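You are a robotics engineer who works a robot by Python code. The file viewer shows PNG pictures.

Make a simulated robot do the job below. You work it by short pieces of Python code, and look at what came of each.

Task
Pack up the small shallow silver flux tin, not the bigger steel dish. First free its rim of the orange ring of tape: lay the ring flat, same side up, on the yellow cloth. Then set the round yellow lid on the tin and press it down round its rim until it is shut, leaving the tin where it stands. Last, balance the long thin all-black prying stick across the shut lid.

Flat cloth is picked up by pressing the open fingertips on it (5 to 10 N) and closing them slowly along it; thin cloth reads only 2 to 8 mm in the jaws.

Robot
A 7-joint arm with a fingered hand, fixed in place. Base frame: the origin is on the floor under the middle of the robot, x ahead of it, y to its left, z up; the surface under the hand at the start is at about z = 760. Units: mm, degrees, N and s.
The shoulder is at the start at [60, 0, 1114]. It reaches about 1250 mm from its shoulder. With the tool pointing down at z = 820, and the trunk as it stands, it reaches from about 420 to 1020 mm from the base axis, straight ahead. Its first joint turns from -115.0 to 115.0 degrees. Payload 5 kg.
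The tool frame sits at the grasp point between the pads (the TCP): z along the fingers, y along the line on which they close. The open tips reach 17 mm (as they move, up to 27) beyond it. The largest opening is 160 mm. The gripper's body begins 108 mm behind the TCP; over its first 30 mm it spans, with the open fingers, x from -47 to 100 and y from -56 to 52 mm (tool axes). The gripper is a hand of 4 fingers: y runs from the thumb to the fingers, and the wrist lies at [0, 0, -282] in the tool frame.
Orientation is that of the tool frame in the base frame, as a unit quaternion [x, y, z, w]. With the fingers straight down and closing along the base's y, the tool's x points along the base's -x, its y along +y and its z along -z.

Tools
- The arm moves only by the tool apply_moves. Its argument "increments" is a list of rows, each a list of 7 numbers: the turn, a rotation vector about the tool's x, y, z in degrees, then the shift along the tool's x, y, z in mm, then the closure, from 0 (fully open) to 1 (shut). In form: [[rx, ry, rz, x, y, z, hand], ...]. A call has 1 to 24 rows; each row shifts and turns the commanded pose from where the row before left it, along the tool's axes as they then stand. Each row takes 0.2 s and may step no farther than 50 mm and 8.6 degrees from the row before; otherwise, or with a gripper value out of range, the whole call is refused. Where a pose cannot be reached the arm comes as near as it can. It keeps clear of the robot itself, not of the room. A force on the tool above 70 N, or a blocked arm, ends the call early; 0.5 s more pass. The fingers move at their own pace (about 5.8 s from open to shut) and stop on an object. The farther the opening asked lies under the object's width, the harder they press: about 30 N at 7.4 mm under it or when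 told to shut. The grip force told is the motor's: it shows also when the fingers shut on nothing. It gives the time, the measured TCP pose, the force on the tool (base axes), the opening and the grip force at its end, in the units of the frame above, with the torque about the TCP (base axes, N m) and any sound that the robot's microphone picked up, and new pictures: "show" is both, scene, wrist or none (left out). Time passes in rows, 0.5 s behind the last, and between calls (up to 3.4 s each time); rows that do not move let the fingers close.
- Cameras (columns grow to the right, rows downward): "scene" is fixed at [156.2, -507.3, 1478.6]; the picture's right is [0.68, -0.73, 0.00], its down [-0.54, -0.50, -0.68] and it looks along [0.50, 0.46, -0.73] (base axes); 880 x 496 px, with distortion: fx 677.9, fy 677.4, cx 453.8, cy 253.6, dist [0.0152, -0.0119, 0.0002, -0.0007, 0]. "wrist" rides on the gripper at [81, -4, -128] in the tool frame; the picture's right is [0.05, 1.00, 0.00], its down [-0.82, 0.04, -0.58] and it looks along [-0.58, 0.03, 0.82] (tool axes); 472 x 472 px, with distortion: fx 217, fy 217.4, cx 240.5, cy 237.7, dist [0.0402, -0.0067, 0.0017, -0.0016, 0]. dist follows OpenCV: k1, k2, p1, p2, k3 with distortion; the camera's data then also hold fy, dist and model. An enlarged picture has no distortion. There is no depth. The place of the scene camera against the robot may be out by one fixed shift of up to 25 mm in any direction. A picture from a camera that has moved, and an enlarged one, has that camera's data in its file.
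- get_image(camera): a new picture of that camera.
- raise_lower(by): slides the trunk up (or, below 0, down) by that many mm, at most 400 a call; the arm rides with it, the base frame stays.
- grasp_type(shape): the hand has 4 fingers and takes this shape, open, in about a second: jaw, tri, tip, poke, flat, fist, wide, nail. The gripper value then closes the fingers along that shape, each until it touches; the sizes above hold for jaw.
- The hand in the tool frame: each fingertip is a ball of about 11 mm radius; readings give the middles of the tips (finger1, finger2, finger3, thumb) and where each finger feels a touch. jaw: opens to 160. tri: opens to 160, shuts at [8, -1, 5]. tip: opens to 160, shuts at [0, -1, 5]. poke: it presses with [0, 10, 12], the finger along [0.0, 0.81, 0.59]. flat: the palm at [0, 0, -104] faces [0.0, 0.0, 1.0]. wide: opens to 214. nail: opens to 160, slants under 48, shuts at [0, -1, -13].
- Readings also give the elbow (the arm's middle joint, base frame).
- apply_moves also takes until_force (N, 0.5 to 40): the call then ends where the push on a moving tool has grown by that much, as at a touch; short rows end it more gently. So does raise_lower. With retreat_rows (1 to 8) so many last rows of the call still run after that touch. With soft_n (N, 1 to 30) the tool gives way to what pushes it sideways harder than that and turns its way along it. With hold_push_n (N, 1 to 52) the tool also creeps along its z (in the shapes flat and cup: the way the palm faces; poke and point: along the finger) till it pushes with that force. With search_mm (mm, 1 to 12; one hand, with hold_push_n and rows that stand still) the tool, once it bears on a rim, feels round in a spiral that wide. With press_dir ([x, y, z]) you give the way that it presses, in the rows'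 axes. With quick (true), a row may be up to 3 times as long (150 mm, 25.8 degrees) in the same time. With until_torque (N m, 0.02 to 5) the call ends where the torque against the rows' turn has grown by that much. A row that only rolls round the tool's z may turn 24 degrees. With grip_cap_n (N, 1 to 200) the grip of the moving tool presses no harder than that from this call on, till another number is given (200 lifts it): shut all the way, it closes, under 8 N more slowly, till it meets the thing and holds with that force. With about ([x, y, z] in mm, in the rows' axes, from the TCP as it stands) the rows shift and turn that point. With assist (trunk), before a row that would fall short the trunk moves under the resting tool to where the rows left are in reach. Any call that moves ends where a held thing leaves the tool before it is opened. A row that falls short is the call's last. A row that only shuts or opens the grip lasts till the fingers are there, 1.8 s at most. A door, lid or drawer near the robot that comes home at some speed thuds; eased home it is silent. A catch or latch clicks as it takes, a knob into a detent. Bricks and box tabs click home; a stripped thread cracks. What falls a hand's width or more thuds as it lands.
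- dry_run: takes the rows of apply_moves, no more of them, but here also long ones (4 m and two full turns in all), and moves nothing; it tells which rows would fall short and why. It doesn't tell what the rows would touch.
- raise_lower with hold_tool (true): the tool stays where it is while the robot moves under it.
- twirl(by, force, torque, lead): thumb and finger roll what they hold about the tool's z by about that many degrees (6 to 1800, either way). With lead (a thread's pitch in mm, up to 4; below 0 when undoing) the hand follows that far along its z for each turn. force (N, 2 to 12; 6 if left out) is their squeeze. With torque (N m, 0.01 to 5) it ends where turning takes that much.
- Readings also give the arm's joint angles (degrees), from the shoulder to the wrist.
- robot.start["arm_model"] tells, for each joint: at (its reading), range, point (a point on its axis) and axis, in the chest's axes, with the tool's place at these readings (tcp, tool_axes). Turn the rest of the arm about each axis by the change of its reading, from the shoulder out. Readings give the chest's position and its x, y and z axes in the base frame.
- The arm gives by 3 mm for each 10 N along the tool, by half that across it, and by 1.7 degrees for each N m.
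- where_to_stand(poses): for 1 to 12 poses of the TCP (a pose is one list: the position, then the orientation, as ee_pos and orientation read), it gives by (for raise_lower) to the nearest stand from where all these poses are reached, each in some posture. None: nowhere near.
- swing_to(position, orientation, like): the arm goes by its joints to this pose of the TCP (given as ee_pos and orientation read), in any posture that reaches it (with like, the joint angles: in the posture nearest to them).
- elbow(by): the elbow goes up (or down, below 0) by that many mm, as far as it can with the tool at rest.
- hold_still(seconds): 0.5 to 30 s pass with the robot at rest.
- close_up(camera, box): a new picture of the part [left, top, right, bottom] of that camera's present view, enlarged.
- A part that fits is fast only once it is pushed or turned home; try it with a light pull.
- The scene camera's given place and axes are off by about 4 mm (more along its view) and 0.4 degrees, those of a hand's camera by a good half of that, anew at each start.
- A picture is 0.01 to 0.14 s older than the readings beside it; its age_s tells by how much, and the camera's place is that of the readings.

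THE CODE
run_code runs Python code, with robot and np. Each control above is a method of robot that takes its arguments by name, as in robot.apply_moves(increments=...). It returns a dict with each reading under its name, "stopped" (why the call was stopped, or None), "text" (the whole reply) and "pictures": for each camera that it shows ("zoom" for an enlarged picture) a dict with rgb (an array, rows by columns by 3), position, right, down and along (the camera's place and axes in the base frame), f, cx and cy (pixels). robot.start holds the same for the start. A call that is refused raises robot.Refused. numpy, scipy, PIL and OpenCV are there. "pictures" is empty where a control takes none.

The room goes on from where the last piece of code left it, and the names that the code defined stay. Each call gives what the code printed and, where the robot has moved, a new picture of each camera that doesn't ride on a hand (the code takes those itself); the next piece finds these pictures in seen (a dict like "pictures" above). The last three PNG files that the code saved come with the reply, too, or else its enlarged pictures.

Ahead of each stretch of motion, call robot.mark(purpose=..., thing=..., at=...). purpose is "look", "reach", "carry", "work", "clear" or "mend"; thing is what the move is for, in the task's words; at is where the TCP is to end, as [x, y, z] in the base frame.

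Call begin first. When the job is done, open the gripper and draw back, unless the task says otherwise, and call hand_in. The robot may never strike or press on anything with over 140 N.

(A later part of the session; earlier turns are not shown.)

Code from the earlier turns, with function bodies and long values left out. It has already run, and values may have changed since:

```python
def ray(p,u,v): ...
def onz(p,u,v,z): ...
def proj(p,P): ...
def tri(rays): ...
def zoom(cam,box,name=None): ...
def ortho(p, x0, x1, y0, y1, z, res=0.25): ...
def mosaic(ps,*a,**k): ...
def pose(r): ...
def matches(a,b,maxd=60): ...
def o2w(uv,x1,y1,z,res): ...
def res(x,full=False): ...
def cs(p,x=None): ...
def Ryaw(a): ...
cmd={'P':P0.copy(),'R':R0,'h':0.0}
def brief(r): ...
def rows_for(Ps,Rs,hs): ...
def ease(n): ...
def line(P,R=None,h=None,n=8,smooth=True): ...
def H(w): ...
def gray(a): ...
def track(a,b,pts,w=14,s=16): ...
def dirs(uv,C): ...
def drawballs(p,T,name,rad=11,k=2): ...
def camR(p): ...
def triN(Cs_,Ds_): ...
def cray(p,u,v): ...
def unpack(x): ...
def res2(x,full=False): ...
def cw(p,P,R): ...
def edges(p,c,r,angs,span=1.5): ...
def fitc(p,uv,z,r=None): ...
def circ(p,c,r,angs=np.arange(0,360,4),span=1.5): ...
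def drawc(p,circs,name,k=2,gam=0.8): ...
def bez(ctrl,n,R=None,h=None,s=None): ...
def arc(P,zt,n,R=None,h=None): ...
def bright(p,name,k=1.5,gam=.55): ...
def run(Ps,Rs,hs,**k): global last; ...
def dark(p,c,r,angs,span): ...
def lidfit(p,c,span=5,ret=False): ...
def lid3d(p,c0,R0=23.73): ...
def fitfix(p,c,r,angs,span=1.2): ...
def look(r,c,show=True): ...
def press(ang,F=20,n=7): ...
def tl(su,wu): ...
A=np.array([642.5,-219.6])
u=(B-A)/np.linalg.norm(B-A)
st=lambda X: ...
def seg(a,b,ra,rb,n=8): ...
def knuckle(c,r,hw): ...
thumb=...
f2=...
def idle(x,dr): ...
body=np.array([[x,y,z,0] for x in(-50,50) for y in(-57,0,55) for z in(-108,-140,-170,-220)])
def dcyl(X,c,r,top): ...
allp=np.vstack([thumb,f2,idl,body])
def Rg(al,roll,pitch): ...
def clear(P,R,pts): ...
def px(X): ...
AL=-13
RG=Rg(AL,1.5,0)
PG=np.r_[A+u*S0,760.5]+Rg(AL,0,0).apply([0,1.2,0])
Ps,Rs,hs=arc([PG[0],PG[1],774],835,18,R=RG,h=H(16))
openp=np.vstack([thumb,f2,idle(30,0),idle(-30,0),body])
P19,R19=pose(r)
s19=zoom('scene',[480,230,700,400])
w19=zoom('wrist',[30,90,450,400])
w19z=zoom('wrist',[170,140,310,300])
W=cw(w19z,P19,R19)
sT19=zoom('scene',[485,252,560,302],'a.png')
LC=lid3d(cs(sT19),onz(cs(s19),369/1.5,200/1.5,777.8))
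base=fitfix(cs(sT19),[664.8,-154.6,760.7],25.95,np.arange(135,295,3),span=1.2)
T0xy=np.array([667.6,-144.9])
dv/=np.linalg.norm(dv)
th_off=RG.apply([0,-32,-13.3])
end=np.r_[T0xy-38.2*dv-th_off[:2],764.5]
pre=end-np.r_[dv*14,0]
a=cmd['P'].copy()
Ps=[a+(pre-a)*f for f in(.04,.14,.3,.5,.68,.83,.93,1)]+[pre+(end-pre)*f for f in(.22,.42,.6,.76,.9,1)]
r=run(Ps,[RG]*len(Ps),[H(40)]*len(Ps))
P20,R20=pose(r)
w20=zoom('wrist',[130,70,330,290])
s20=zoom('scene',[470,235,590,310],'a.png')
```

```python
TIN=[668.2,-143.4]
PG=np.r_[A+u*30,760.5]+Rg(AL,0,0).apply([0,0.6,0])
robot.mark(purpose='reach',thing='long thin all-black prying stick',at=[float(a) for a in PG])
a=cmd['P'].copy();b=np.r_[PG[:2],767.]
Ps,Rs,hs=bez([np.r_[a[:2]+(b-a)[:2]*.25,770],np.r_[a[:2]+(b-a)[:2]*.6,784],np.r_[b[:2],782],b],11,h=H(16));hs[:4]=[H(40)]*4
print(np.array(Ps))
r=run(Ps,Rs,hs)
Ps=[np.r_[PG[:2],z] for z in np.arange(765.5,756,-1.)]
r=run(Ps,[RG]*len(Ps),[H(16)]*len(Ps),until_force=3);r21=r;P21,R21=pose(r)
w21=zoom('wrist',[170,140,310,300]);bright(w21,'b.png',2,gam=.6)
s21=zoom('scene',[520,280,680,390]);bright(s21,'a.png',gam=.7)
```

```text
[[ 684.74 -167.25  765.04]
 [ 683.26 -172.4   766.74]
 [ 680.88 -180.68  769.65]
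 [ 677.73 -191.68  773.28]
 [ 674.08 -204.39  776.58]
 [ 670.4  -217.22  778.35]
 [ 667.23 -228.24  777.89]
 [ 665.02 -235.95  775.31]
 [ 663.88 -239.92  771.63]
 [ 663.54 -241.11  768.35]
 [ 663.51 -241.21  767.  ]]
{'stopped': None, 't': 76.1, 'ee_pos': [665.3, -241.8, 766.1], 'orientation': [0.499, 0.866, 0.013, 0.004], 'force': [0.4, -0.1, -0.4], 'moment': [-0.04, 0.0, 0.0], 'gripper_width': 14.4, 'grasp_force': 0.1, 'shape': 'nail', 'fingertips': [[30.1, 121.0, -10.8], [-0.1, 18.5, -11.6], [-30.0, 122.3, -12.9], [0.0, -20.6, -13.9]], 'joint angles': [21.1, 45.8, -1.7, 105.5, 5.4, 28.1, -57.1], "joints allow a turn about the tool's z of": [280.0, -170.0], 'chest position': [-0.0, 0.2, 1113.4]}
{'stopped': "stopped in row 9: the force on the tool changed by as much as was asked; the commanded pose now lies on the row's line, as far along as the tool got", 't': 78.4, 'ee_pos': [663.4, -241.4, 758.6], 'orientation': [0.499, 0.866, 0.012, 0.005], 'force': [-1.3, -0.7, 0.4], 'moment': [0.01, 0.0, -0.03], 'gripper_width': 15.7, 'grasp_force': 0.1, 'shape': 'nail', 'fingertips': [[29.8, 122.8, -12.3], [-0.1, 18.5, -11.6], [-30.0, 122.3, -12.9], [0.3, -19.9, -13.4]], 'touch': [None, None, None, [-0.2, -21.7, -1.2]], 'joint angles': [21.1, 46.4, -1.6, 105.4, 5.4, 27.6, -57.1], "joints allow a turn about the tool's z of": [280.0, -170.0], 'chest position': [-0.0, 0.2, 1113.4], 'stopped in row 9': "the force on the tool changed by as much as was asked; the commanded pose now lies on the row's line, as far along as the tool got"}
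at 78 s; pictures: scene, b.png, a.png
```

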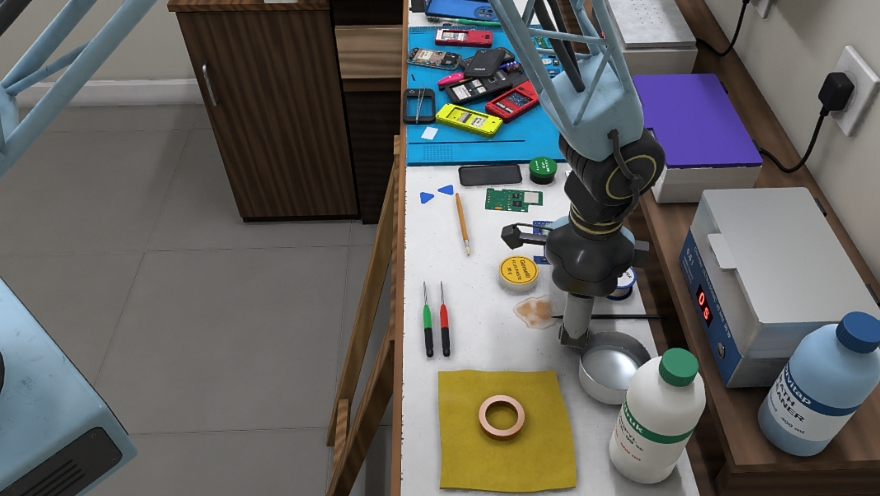

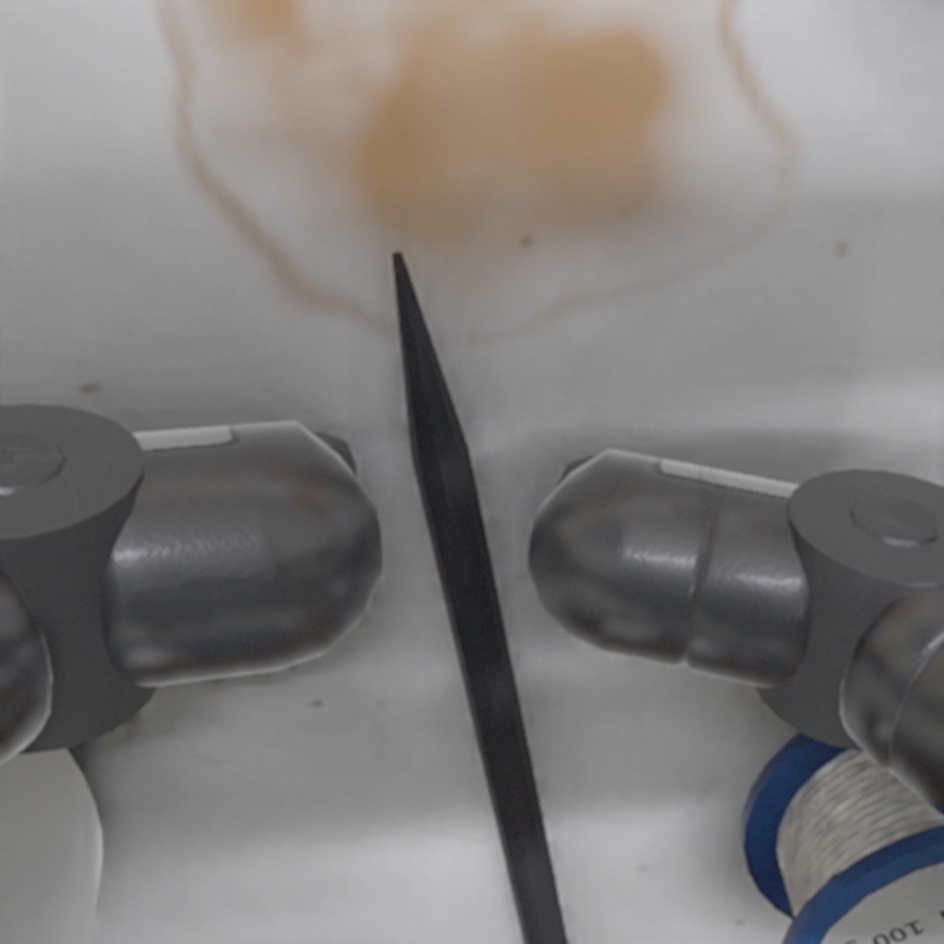

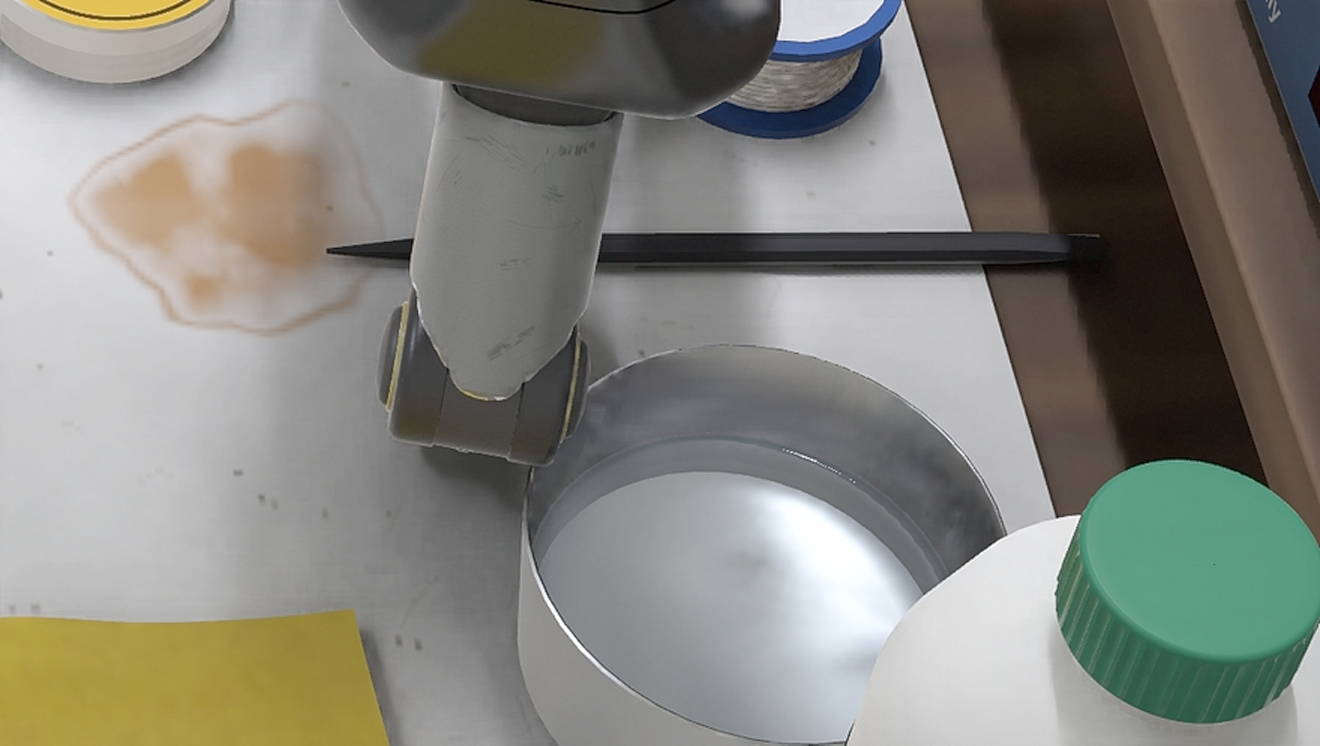

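```python
r=run([cmd['P'].copy()],[RG],[1],grip_cap_n=6,hold_push_n=3);r22=r;P22,R22=pose(r)
w22=zoom('wrist',[170,140,310,330]);bright(w22,'b.png',2,gam=.6)
w22b=zoom('wrist',[30,90,472,400]);bright(w22b,'c.png',2,gam=.7)
s22=zoom('scene',[520,250,680,390]);bright(s22,'a.png',gam=.7)
```

```text
{'stopped': None, 't': 80.3, 'ee_pos': [665.1, -241.7, 760.4], 'orientation': [0.497, 0.868, 0.017, 0.011], 'force': [1.0, 2.2, 5.7], 'moment': [0.27, -0.57, 0.09], 'gripper_width': 0.3, 'grasp_force': 5.9, 'shape': 'nail', 'fingertips': [[30.1, 113.7, -6.7], [0.5, 8.9, -12.3], [-29.9, 110.4, -3.4], [0.7, -14.7, -13.8]], 'touch': [[30.2, 112.8, 4.0], [-0.4, 0.9, -3.9], [-29.9, 110.8, 5.0], [0.1, -5.1, -3.7]], 'joint angles': [21.8, 46.1, -0.9, 105.9, 5.6, 26.5, -57.8], "joints allow a turn about the tool's z of": [280.0, -170.0], 'chest position': [-0.2, 0.4, 1113.5]}
at 81 s; pictures: scene, b.png, c.png, a.png
```

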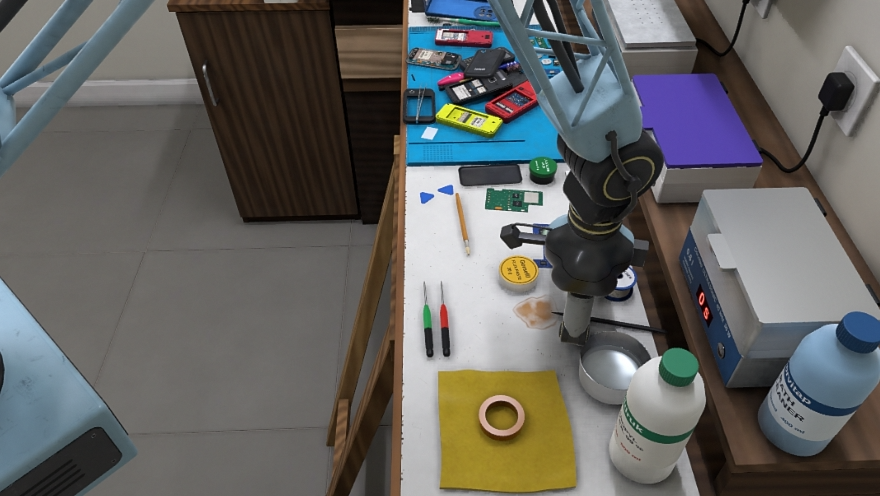

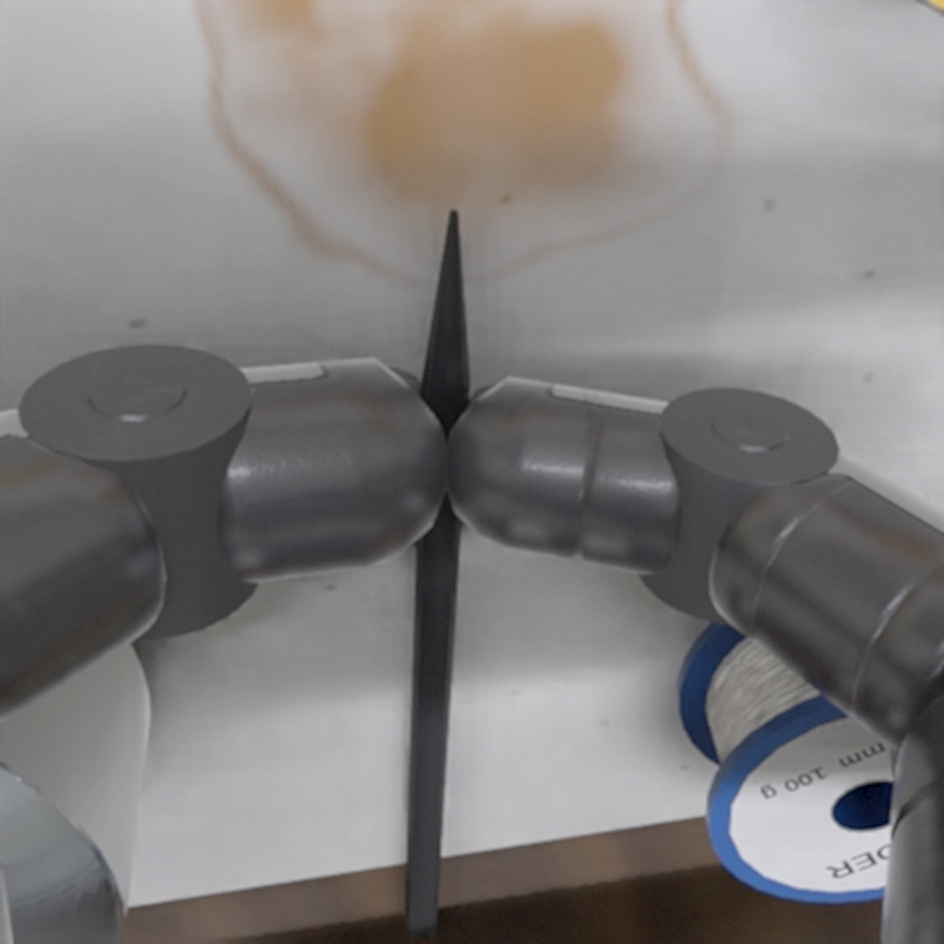

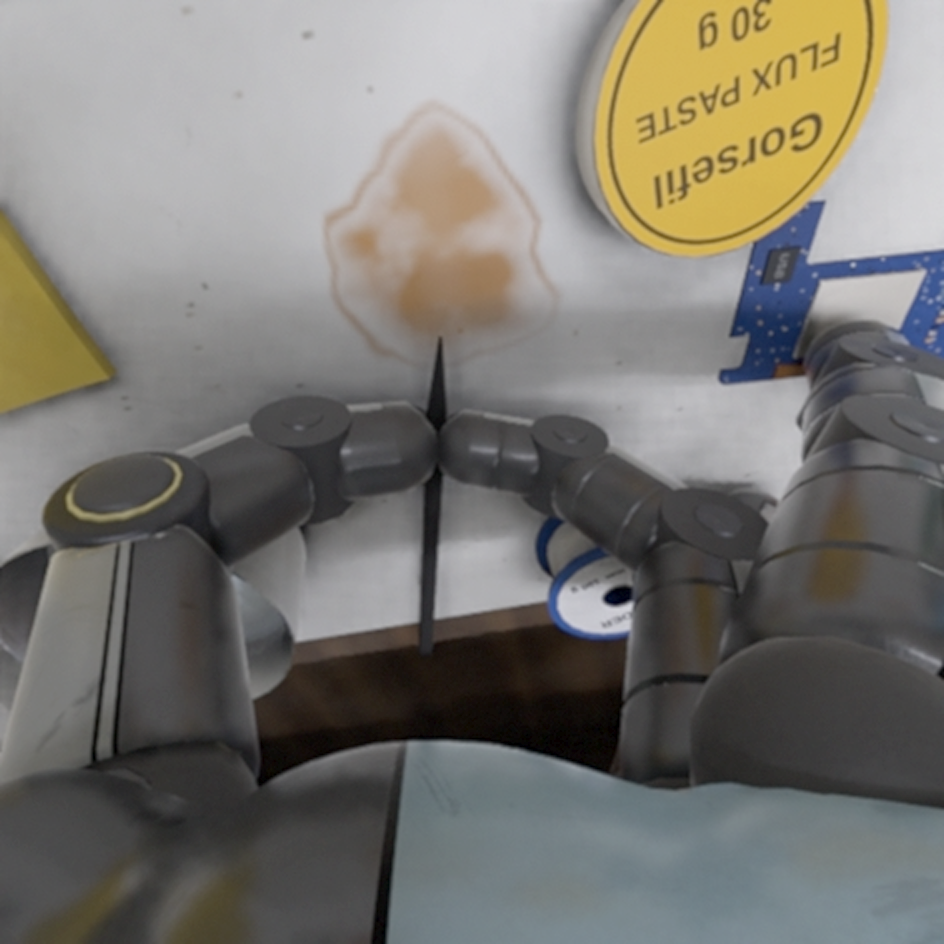

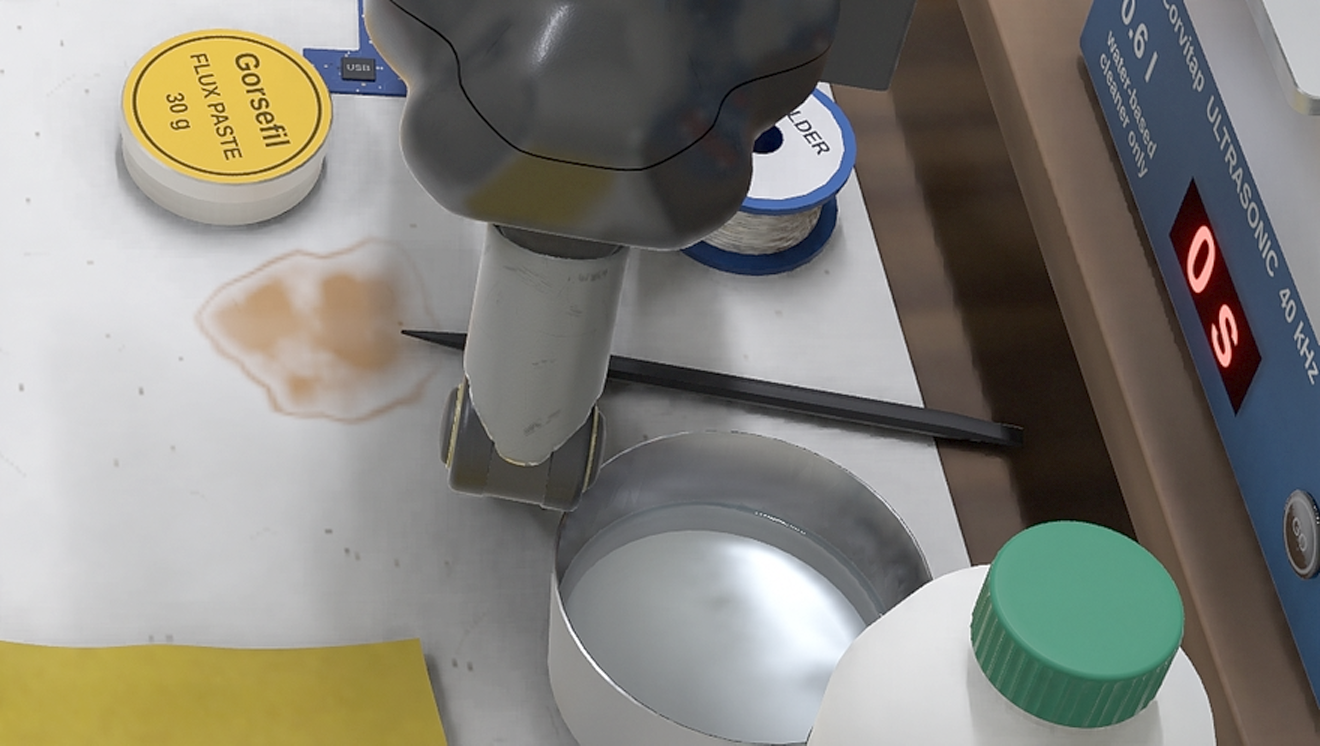

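```python
xt=Rg(AL,0,0).apply([1,0,0]);yt=Rg(AL,0,0).apply([0,1,0])
PT=np.r_[TIN,776.5]+xt*46.5+yt*2
robot.mark(purpose='carry',thing='long thin all-black prying stick',at=[float(a) for a in PT])
cmd['P'][2]=759
a=cmd['P'].copy()
Ps=[a+xt*dx+yt*dy+[0,0,dz] for dx,dy,dz in [(0,0,2),(.7,0,5),(2.5,.3,9),(5.5,1,14),(9,2,20),(12.5,3.5,26),(15.5,5,32),(18,7,37),(20,9,40),(21,10,41)]]
print([min(clear(p_,RG,allp).items(),key=lambda x:x[1]) for p_ in Ps])
r=run(Ps,[RG]*len(Ps),[1]*len(Ps));r23=r;P23,R23=pose(r)
w23=zoom('wrist',[170,140,310,360]);bright(w23,'b.png',2,gam=.6)
s23=zoom('scene',[490,230,680,360]);bright(s23,'a.png',gam=.7)
```

```text
[('spool', -6.4), ('spool', -5.3), ('spool', -3.0), ('spool', 0.5), ('spool', 4.9), ('spool', 9.6), ('spool', 14.1), ('spool', 18.3), ('spool', 21.8), ('spool', 23.4)]
{'stopped': None, 't': 83.0, 'ee_pos': [660.7, -218.4, 798.9], 'orientation': [0.499, 0.867, 0.012, 0.006], 'force': [0.2, -0.5, -0.4], 'moment': [0.03, 0.0, -0.01], 'gripper_width': 0.3, 'grasp_force': 6.2, 'shape': 'nail', 'fingertips': [[29.8, 99.2, 2.6], [0.5, 8.9, -12.3], [-29.9, 105.4, 0.4], [0.7, -14.7, -13.8]], 'touch': [None, [0.2, 1.2, -4.3], None, [0.1, -5.7, -2.8]], 'joint angles': [18.9, 41.9, -1.9, 107.8, 5.1, 29.3, -55.0], "joints allow a turn about the tool's z of": [270.0, -170.0], 'chest position': [0.1, 0.2, 1113.4]}
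at 83 s; pictures: scene, b.png, a.png
```

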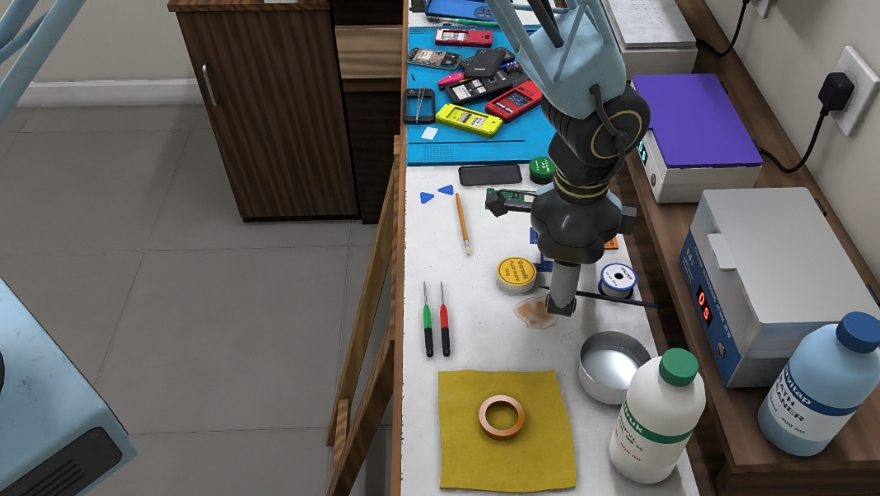

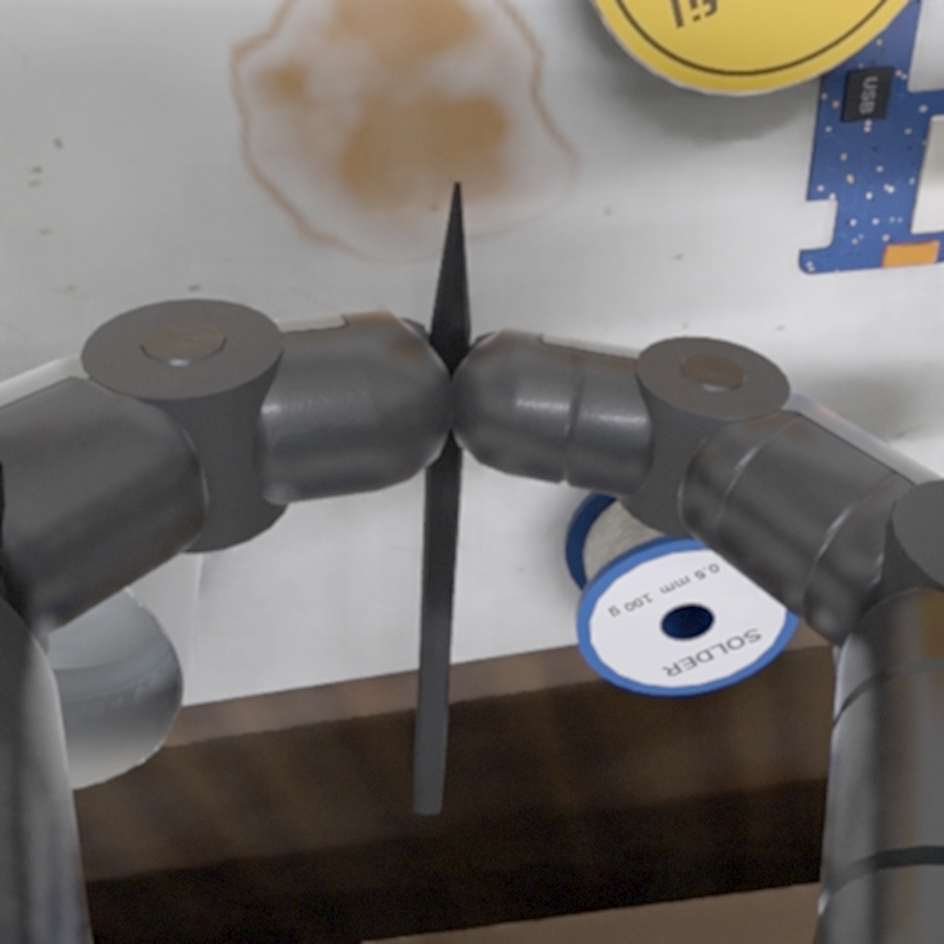

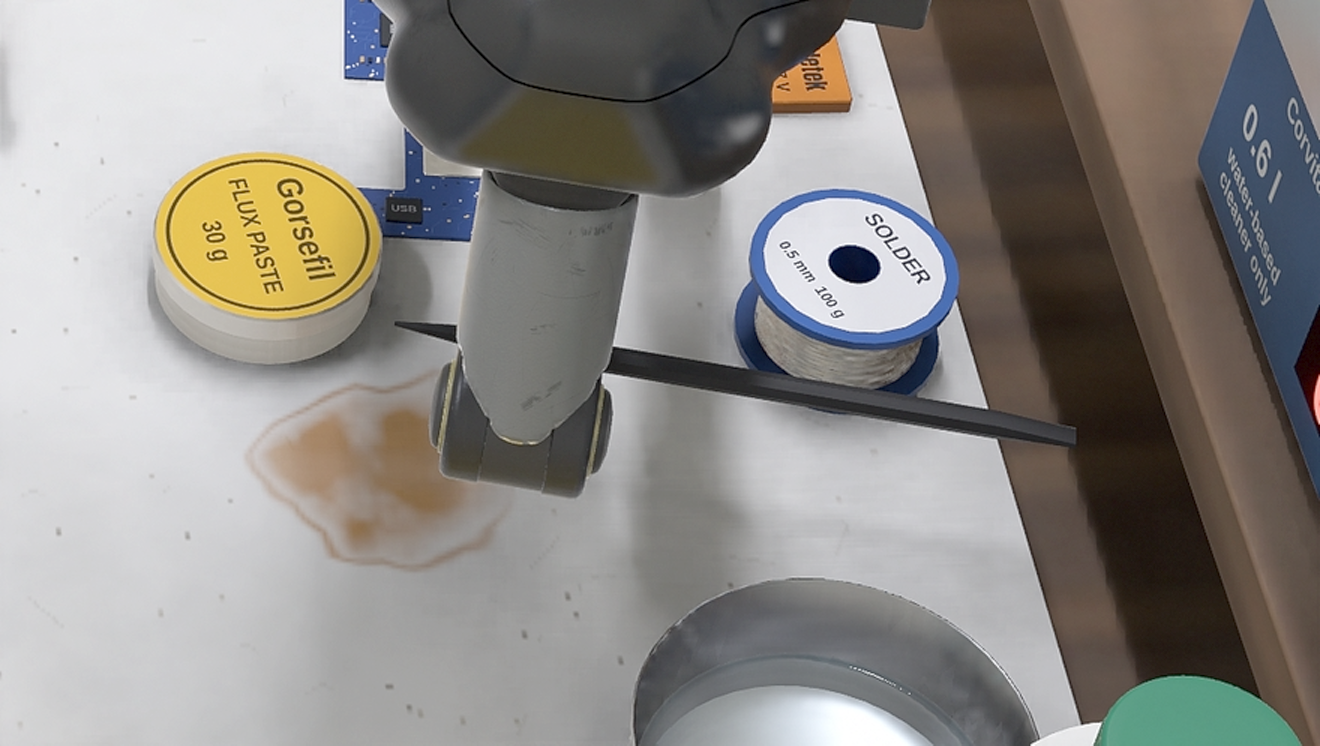

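```python
W=cw(w23,P23,R23);S=cs(s23)
EA=tri([ray(S,395/1.5,324/1.5),ray(W,457/2,182/2)]);EB=tri([ray(S,1076/1.5,436/1.5),ray(W,428/2,814/2)])
print(EA,EB,np.linalg.norm(EA[0]-EB[0]))
eA=R23.inv().apply(EA[0]-P23);eB=R23.inv().apply(EB[0]-P23);print(eA,eB)
sT23=zoom('scene',[480,248,555,298],'a.png')
print(lidfit(cs(sT23),onz(S,268/1.5,235/1.5,777.9)),lid3d(cs(sT23),onz(S,268/1.5,235/1.5,777.9)))
LC=lidfit(cs(sT23),onz(S,268/1.5,235/1.5,777.9))[:3]
print(fitfix(cs(sT23),[LC[0],LC[1],760.7],25.95,np.arange(135,295,3),span=1.2))
```

```text
(array([ 643.95, -193.53,  802.92]), [np.float64(0.4051156237081083), np.float64(0.4051156237082902)]) (array([ 719.59, -322.99,  802.88]), [np.float64(0.5116763672695351), np.float64(0.5116763672694924)]) 149.9353061872857
[29.92 -1.89 -4.02] [-120.01   -1.51   -4.21]
[ 664.57 -142.7   777.9    23.71    0.03  120.  ] [ 664.21 -142.95  778.39   -0.21    0.09    0.01  120.  ]
[ 664.65 -142.68  760.7    25.95    0.02]
at 83 s; pictures: a.png
```

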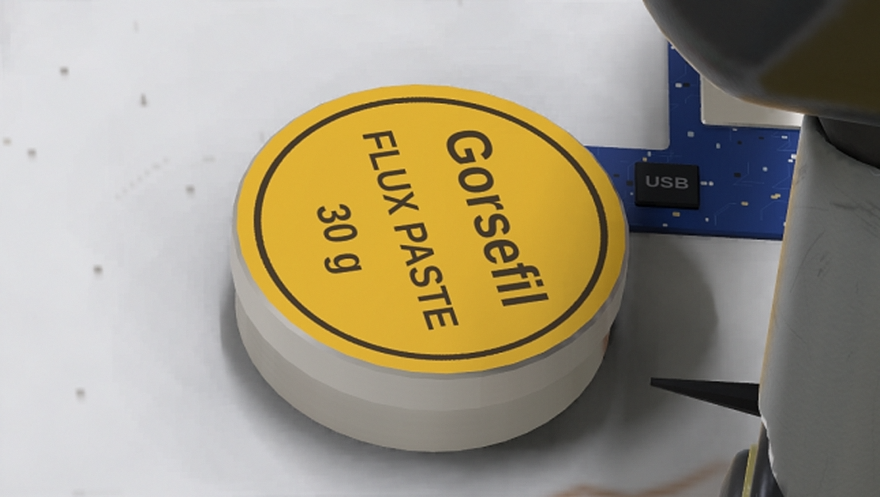

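```python
com=eA+(eB-eA)*76/150
PT=np.r_[LC[:2],780.9]-RG.apply(com);print(PT,cmd['P']-P23)
robot.mark(purpose='carry',thing='long thin all-black prying stick',at=[float(a) for a in PT])
a=cmd['P'].copy();b=PT+[-.5,0,4.5]
Ps,Rs,hs=bez([np.r_[a[:2]+(b-a)[:2]*.5,803],np.r_[b[:2],803],np.r_[b[:2],792],b],17)
r=run(Ps,Rs,hs);r24=r;P24,R24=pose(r)
w24=zoom('wrist',[170,140,310,360]);bright(w24,'b.png',2,gam=.6)
s24=zoom('scene',[455,215,605,305]);bright(s24,'a.png',gam=.7)
```

```text
[ 643.04 -101.96  776.83] [0.94 0.37 1.1 ]
{'stopped': None, 't': 86.6, 'ee_pos': [642.9, -100.6, 780.7], 'orientation': [0.499, 0.867, 0.013, 0.007], 'force': [1.0, 0.0, -0.4], 'moment': [-0.03, 0.04, 0.03], 'gripper_width': 0.3, 'grasp_force': 6.2, 'shape': 'nail', 'fingertips': [[29.8, 99.2, 2.6], [0.5, 8.9, -12.3], [-29.9, 105.4, 0.4], [0.7, -14.7, -13.8]], 'touch': [None, [0.3, 0.3, -3.8], None, [-0.6, -4.5, -2.9]], 'joint angles': [8.8, 40.6, -1.9, 115.3, 5.9, 23.0, -45.9], "joints allow a turn about the tool's z of": [270.0, -190.0], 'chest position': [0.1, 0.2, 1113.4]}
at 87 s; pictures: scene, b.png, a.png
```

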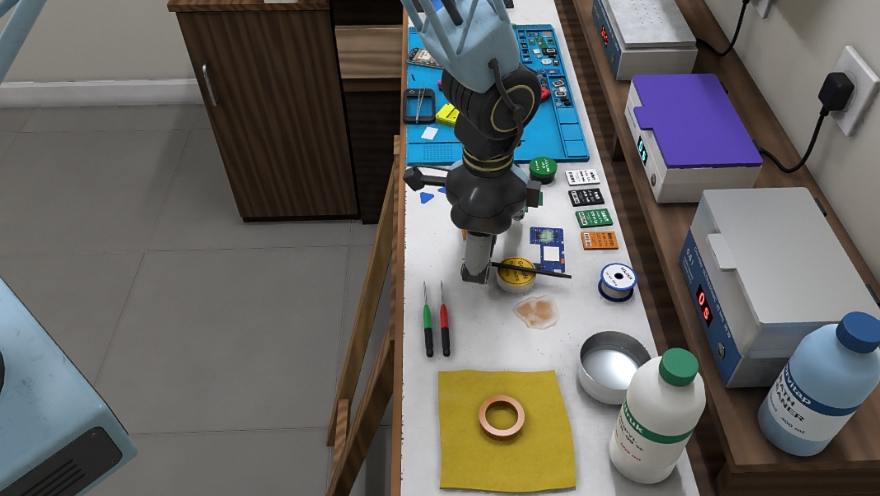

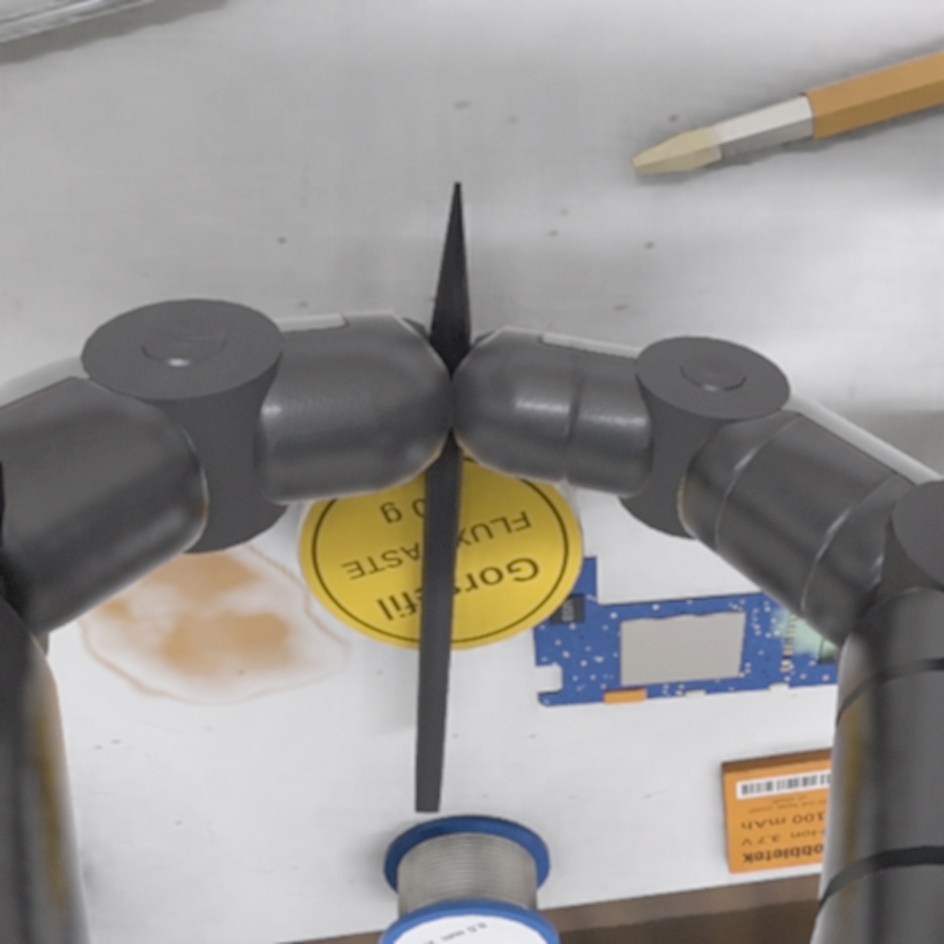

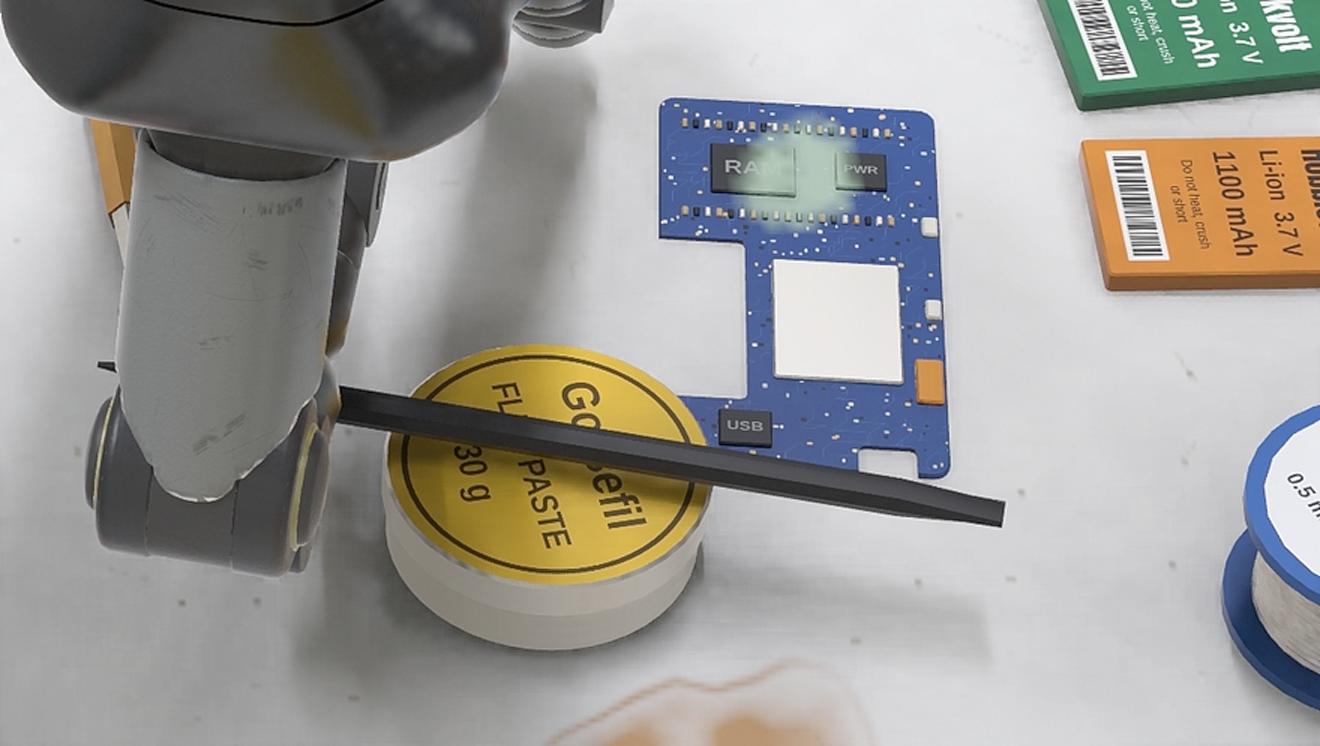

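```python
W=cw(w24,P24,R24);S=cs(s24)
lw=lidfit(W,LC);print(lw)
W['position']=W['position']+np.r_[LC[:2]-lw[:2],0]
EA=tri([ray(S,97/1.5,364/1.5),ray(W,457/2,182/2)]);EB=tri([ray(S,1003/1.5,514/1.5),ray(W,428/2,811/2)])
print(EA,EB,np.linalg.norm(EA[0]-EB[0]))
cm=EA[0]+(EB[0]-EA[0])*76/150;print(cm,LC)
```

```text
[ 664.15 -140.95  777.9    23.7     0.02   56.  ]
(array([626.16, -77.29, 784.2 ]), [np.float64(0.1758663283113931), np.float64(0.17586632831150786)]) (array([ 701.7 , -206.86,  783.7 ]), [np.float64(0.06978029319057999), np.float64(0.06978029319048756)]) 149.98297692077986
[ 664.43 -142.94  783.95] [ 664.57 -142.7   777.9 ]
at 87 s; pictures: none, as the robot has not moved
```

```python
r=run(*line(cmd['P']+[0,0,-3.3],n=4));r25=r;P25,R25=pose(r)
w25=zoom('wrist',[170,140,310,360]);bright(w25,'b.png',2,gam=.6)
s25=zoom('scene',[455,215,605,305]);bright(s25,'a.png',gam=.7)
print(proj(cs(s25),[[626.16,-77.29,780.7],[701.7,-206.86,780.7]])*1.5)
```

```text
{'stopped': None, 't': 87.6, 'ee_pos': [643.7, -101.4, 777.6], 'orientation': [0.499, 0.867, 0.012, 0.006], 'force': [-0.1, 0.5, 0.5], 'moment': [-0.01, 0.0, -0.02], 'gripper_width': 0.3, 'grasp_force': 6.2, 'shape': 'nail', 'fingertips': [[29.8, 99.2, 2.6], [0.5, 8.9, -12.3], [-29.9, 105.4, 0.4], [0.7, -14.7, -13.8]], 'touch': [None, [0.4, 1.1, -3.8], None, [-0.6, -5.0, -3.1]], 'joint angles': [8.9, 40.9, -1.9, 115.2, 5.9, 22.8, -45.9], "joints allow a turn about the tool's z of": [270.0, -190.0], 'chest position': [-0.0, 0.2, 1113.4]}
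[[  97.74  377.64]
 [1000.88  525.58]]
at 88 s; pictures: scene, b.png, a.png
```

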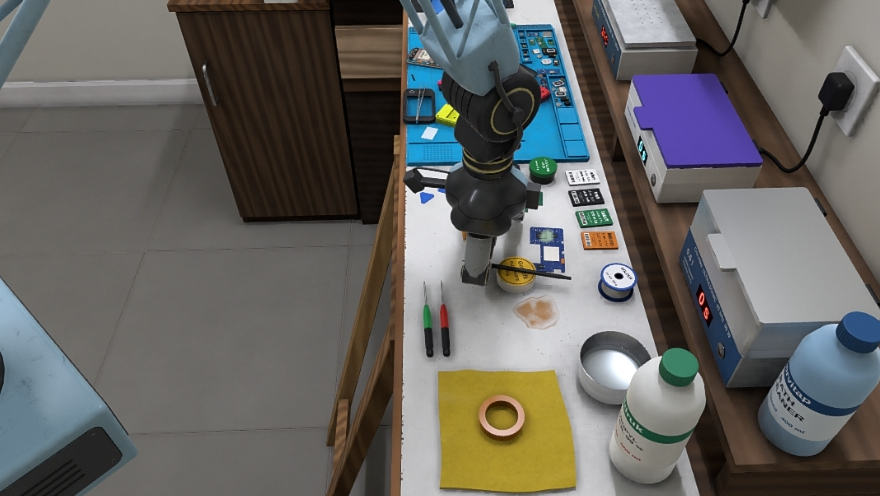

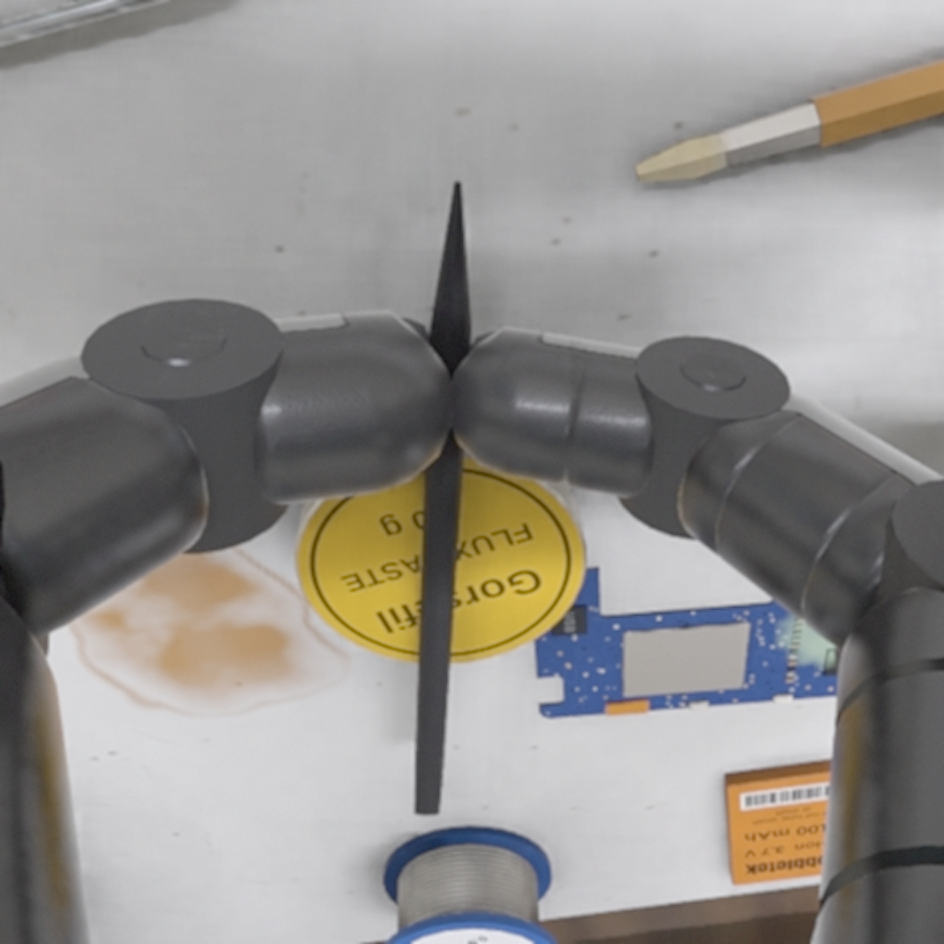

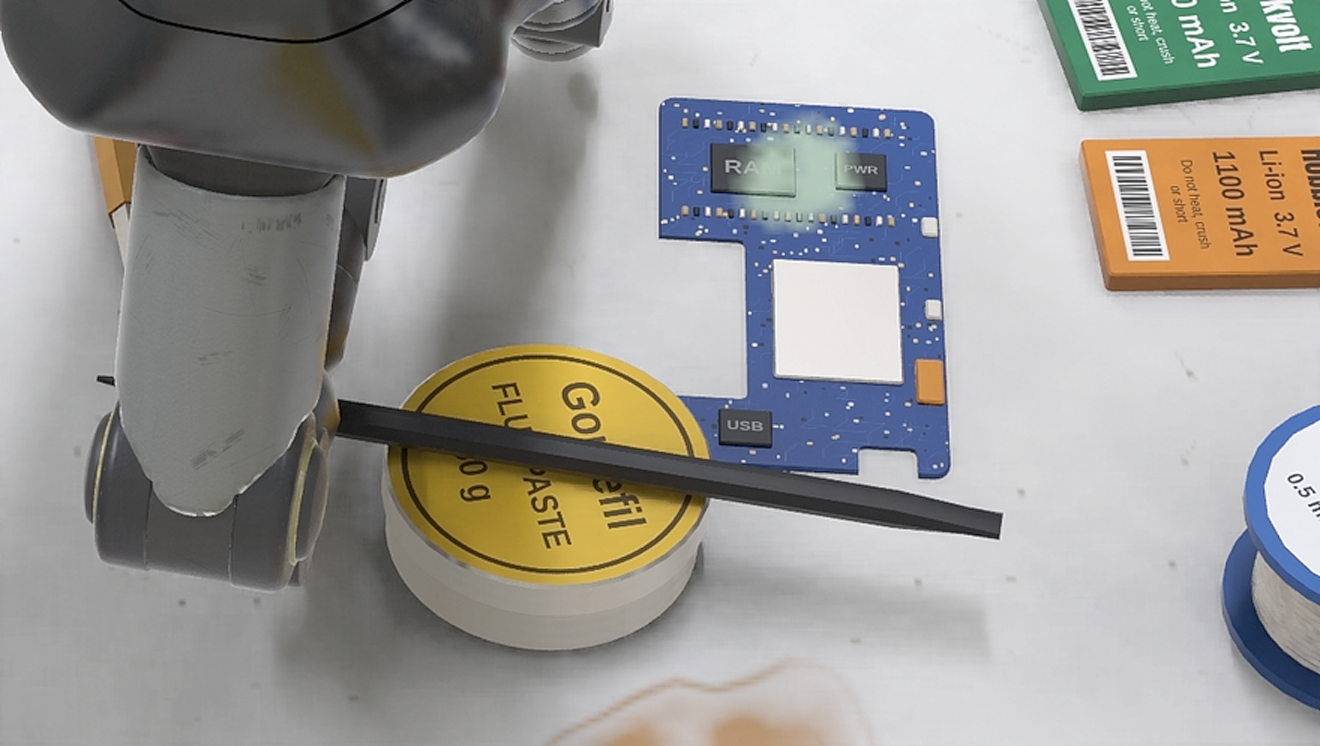

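```python
robot.mark(purpose='clear',thing='long thin all-black prying stick',at=[635,-85,900])
hs=[H(w) for w in (6,10,15,21,28,28)]
r=run([cmd['P'].copy()]*len(hs),[RG]*len(hs),hs);r26=r
w26=zoom('wrist',[170,140,310,360]);bright(w26,'b.png',2,gam=.6)
s26=zoom('scene',[455,215,605,305]);bright(s26,'a.png',gam=.7)
```

```text
{'stopped': None, 't': 90.6, 'ee_pos': [643.8, -101.4, 777.7], 'orientation': [0.499, 0.867, 0.013, 0.007], 'force': [0.1, 0.4, -0.2], 'mean force': [-0.03, -0.05, -0.07], 'moment': [0.01, -0.02, 0.0], 'gripper_width': 25.5, 'grasp_force': 0.0, 'shape': 'nail', 'fingertips': [[29.8, 125.3, -15.6], [0.1, 24.2, -11.8], [-30.1, 125.0, -15.2], [-0.1, -25.6, -13.7]], 'joint angles': [8.9, 40.9, -1.9, 115.2, 5.9, 22.7, -45.9], "joints allow a turn about the tool's z of": [270.0, -190.0], 'chest position': [-0.0, 0.2, 1113.4]}
at 91 s; pictures: scene, b.png, a.png
```

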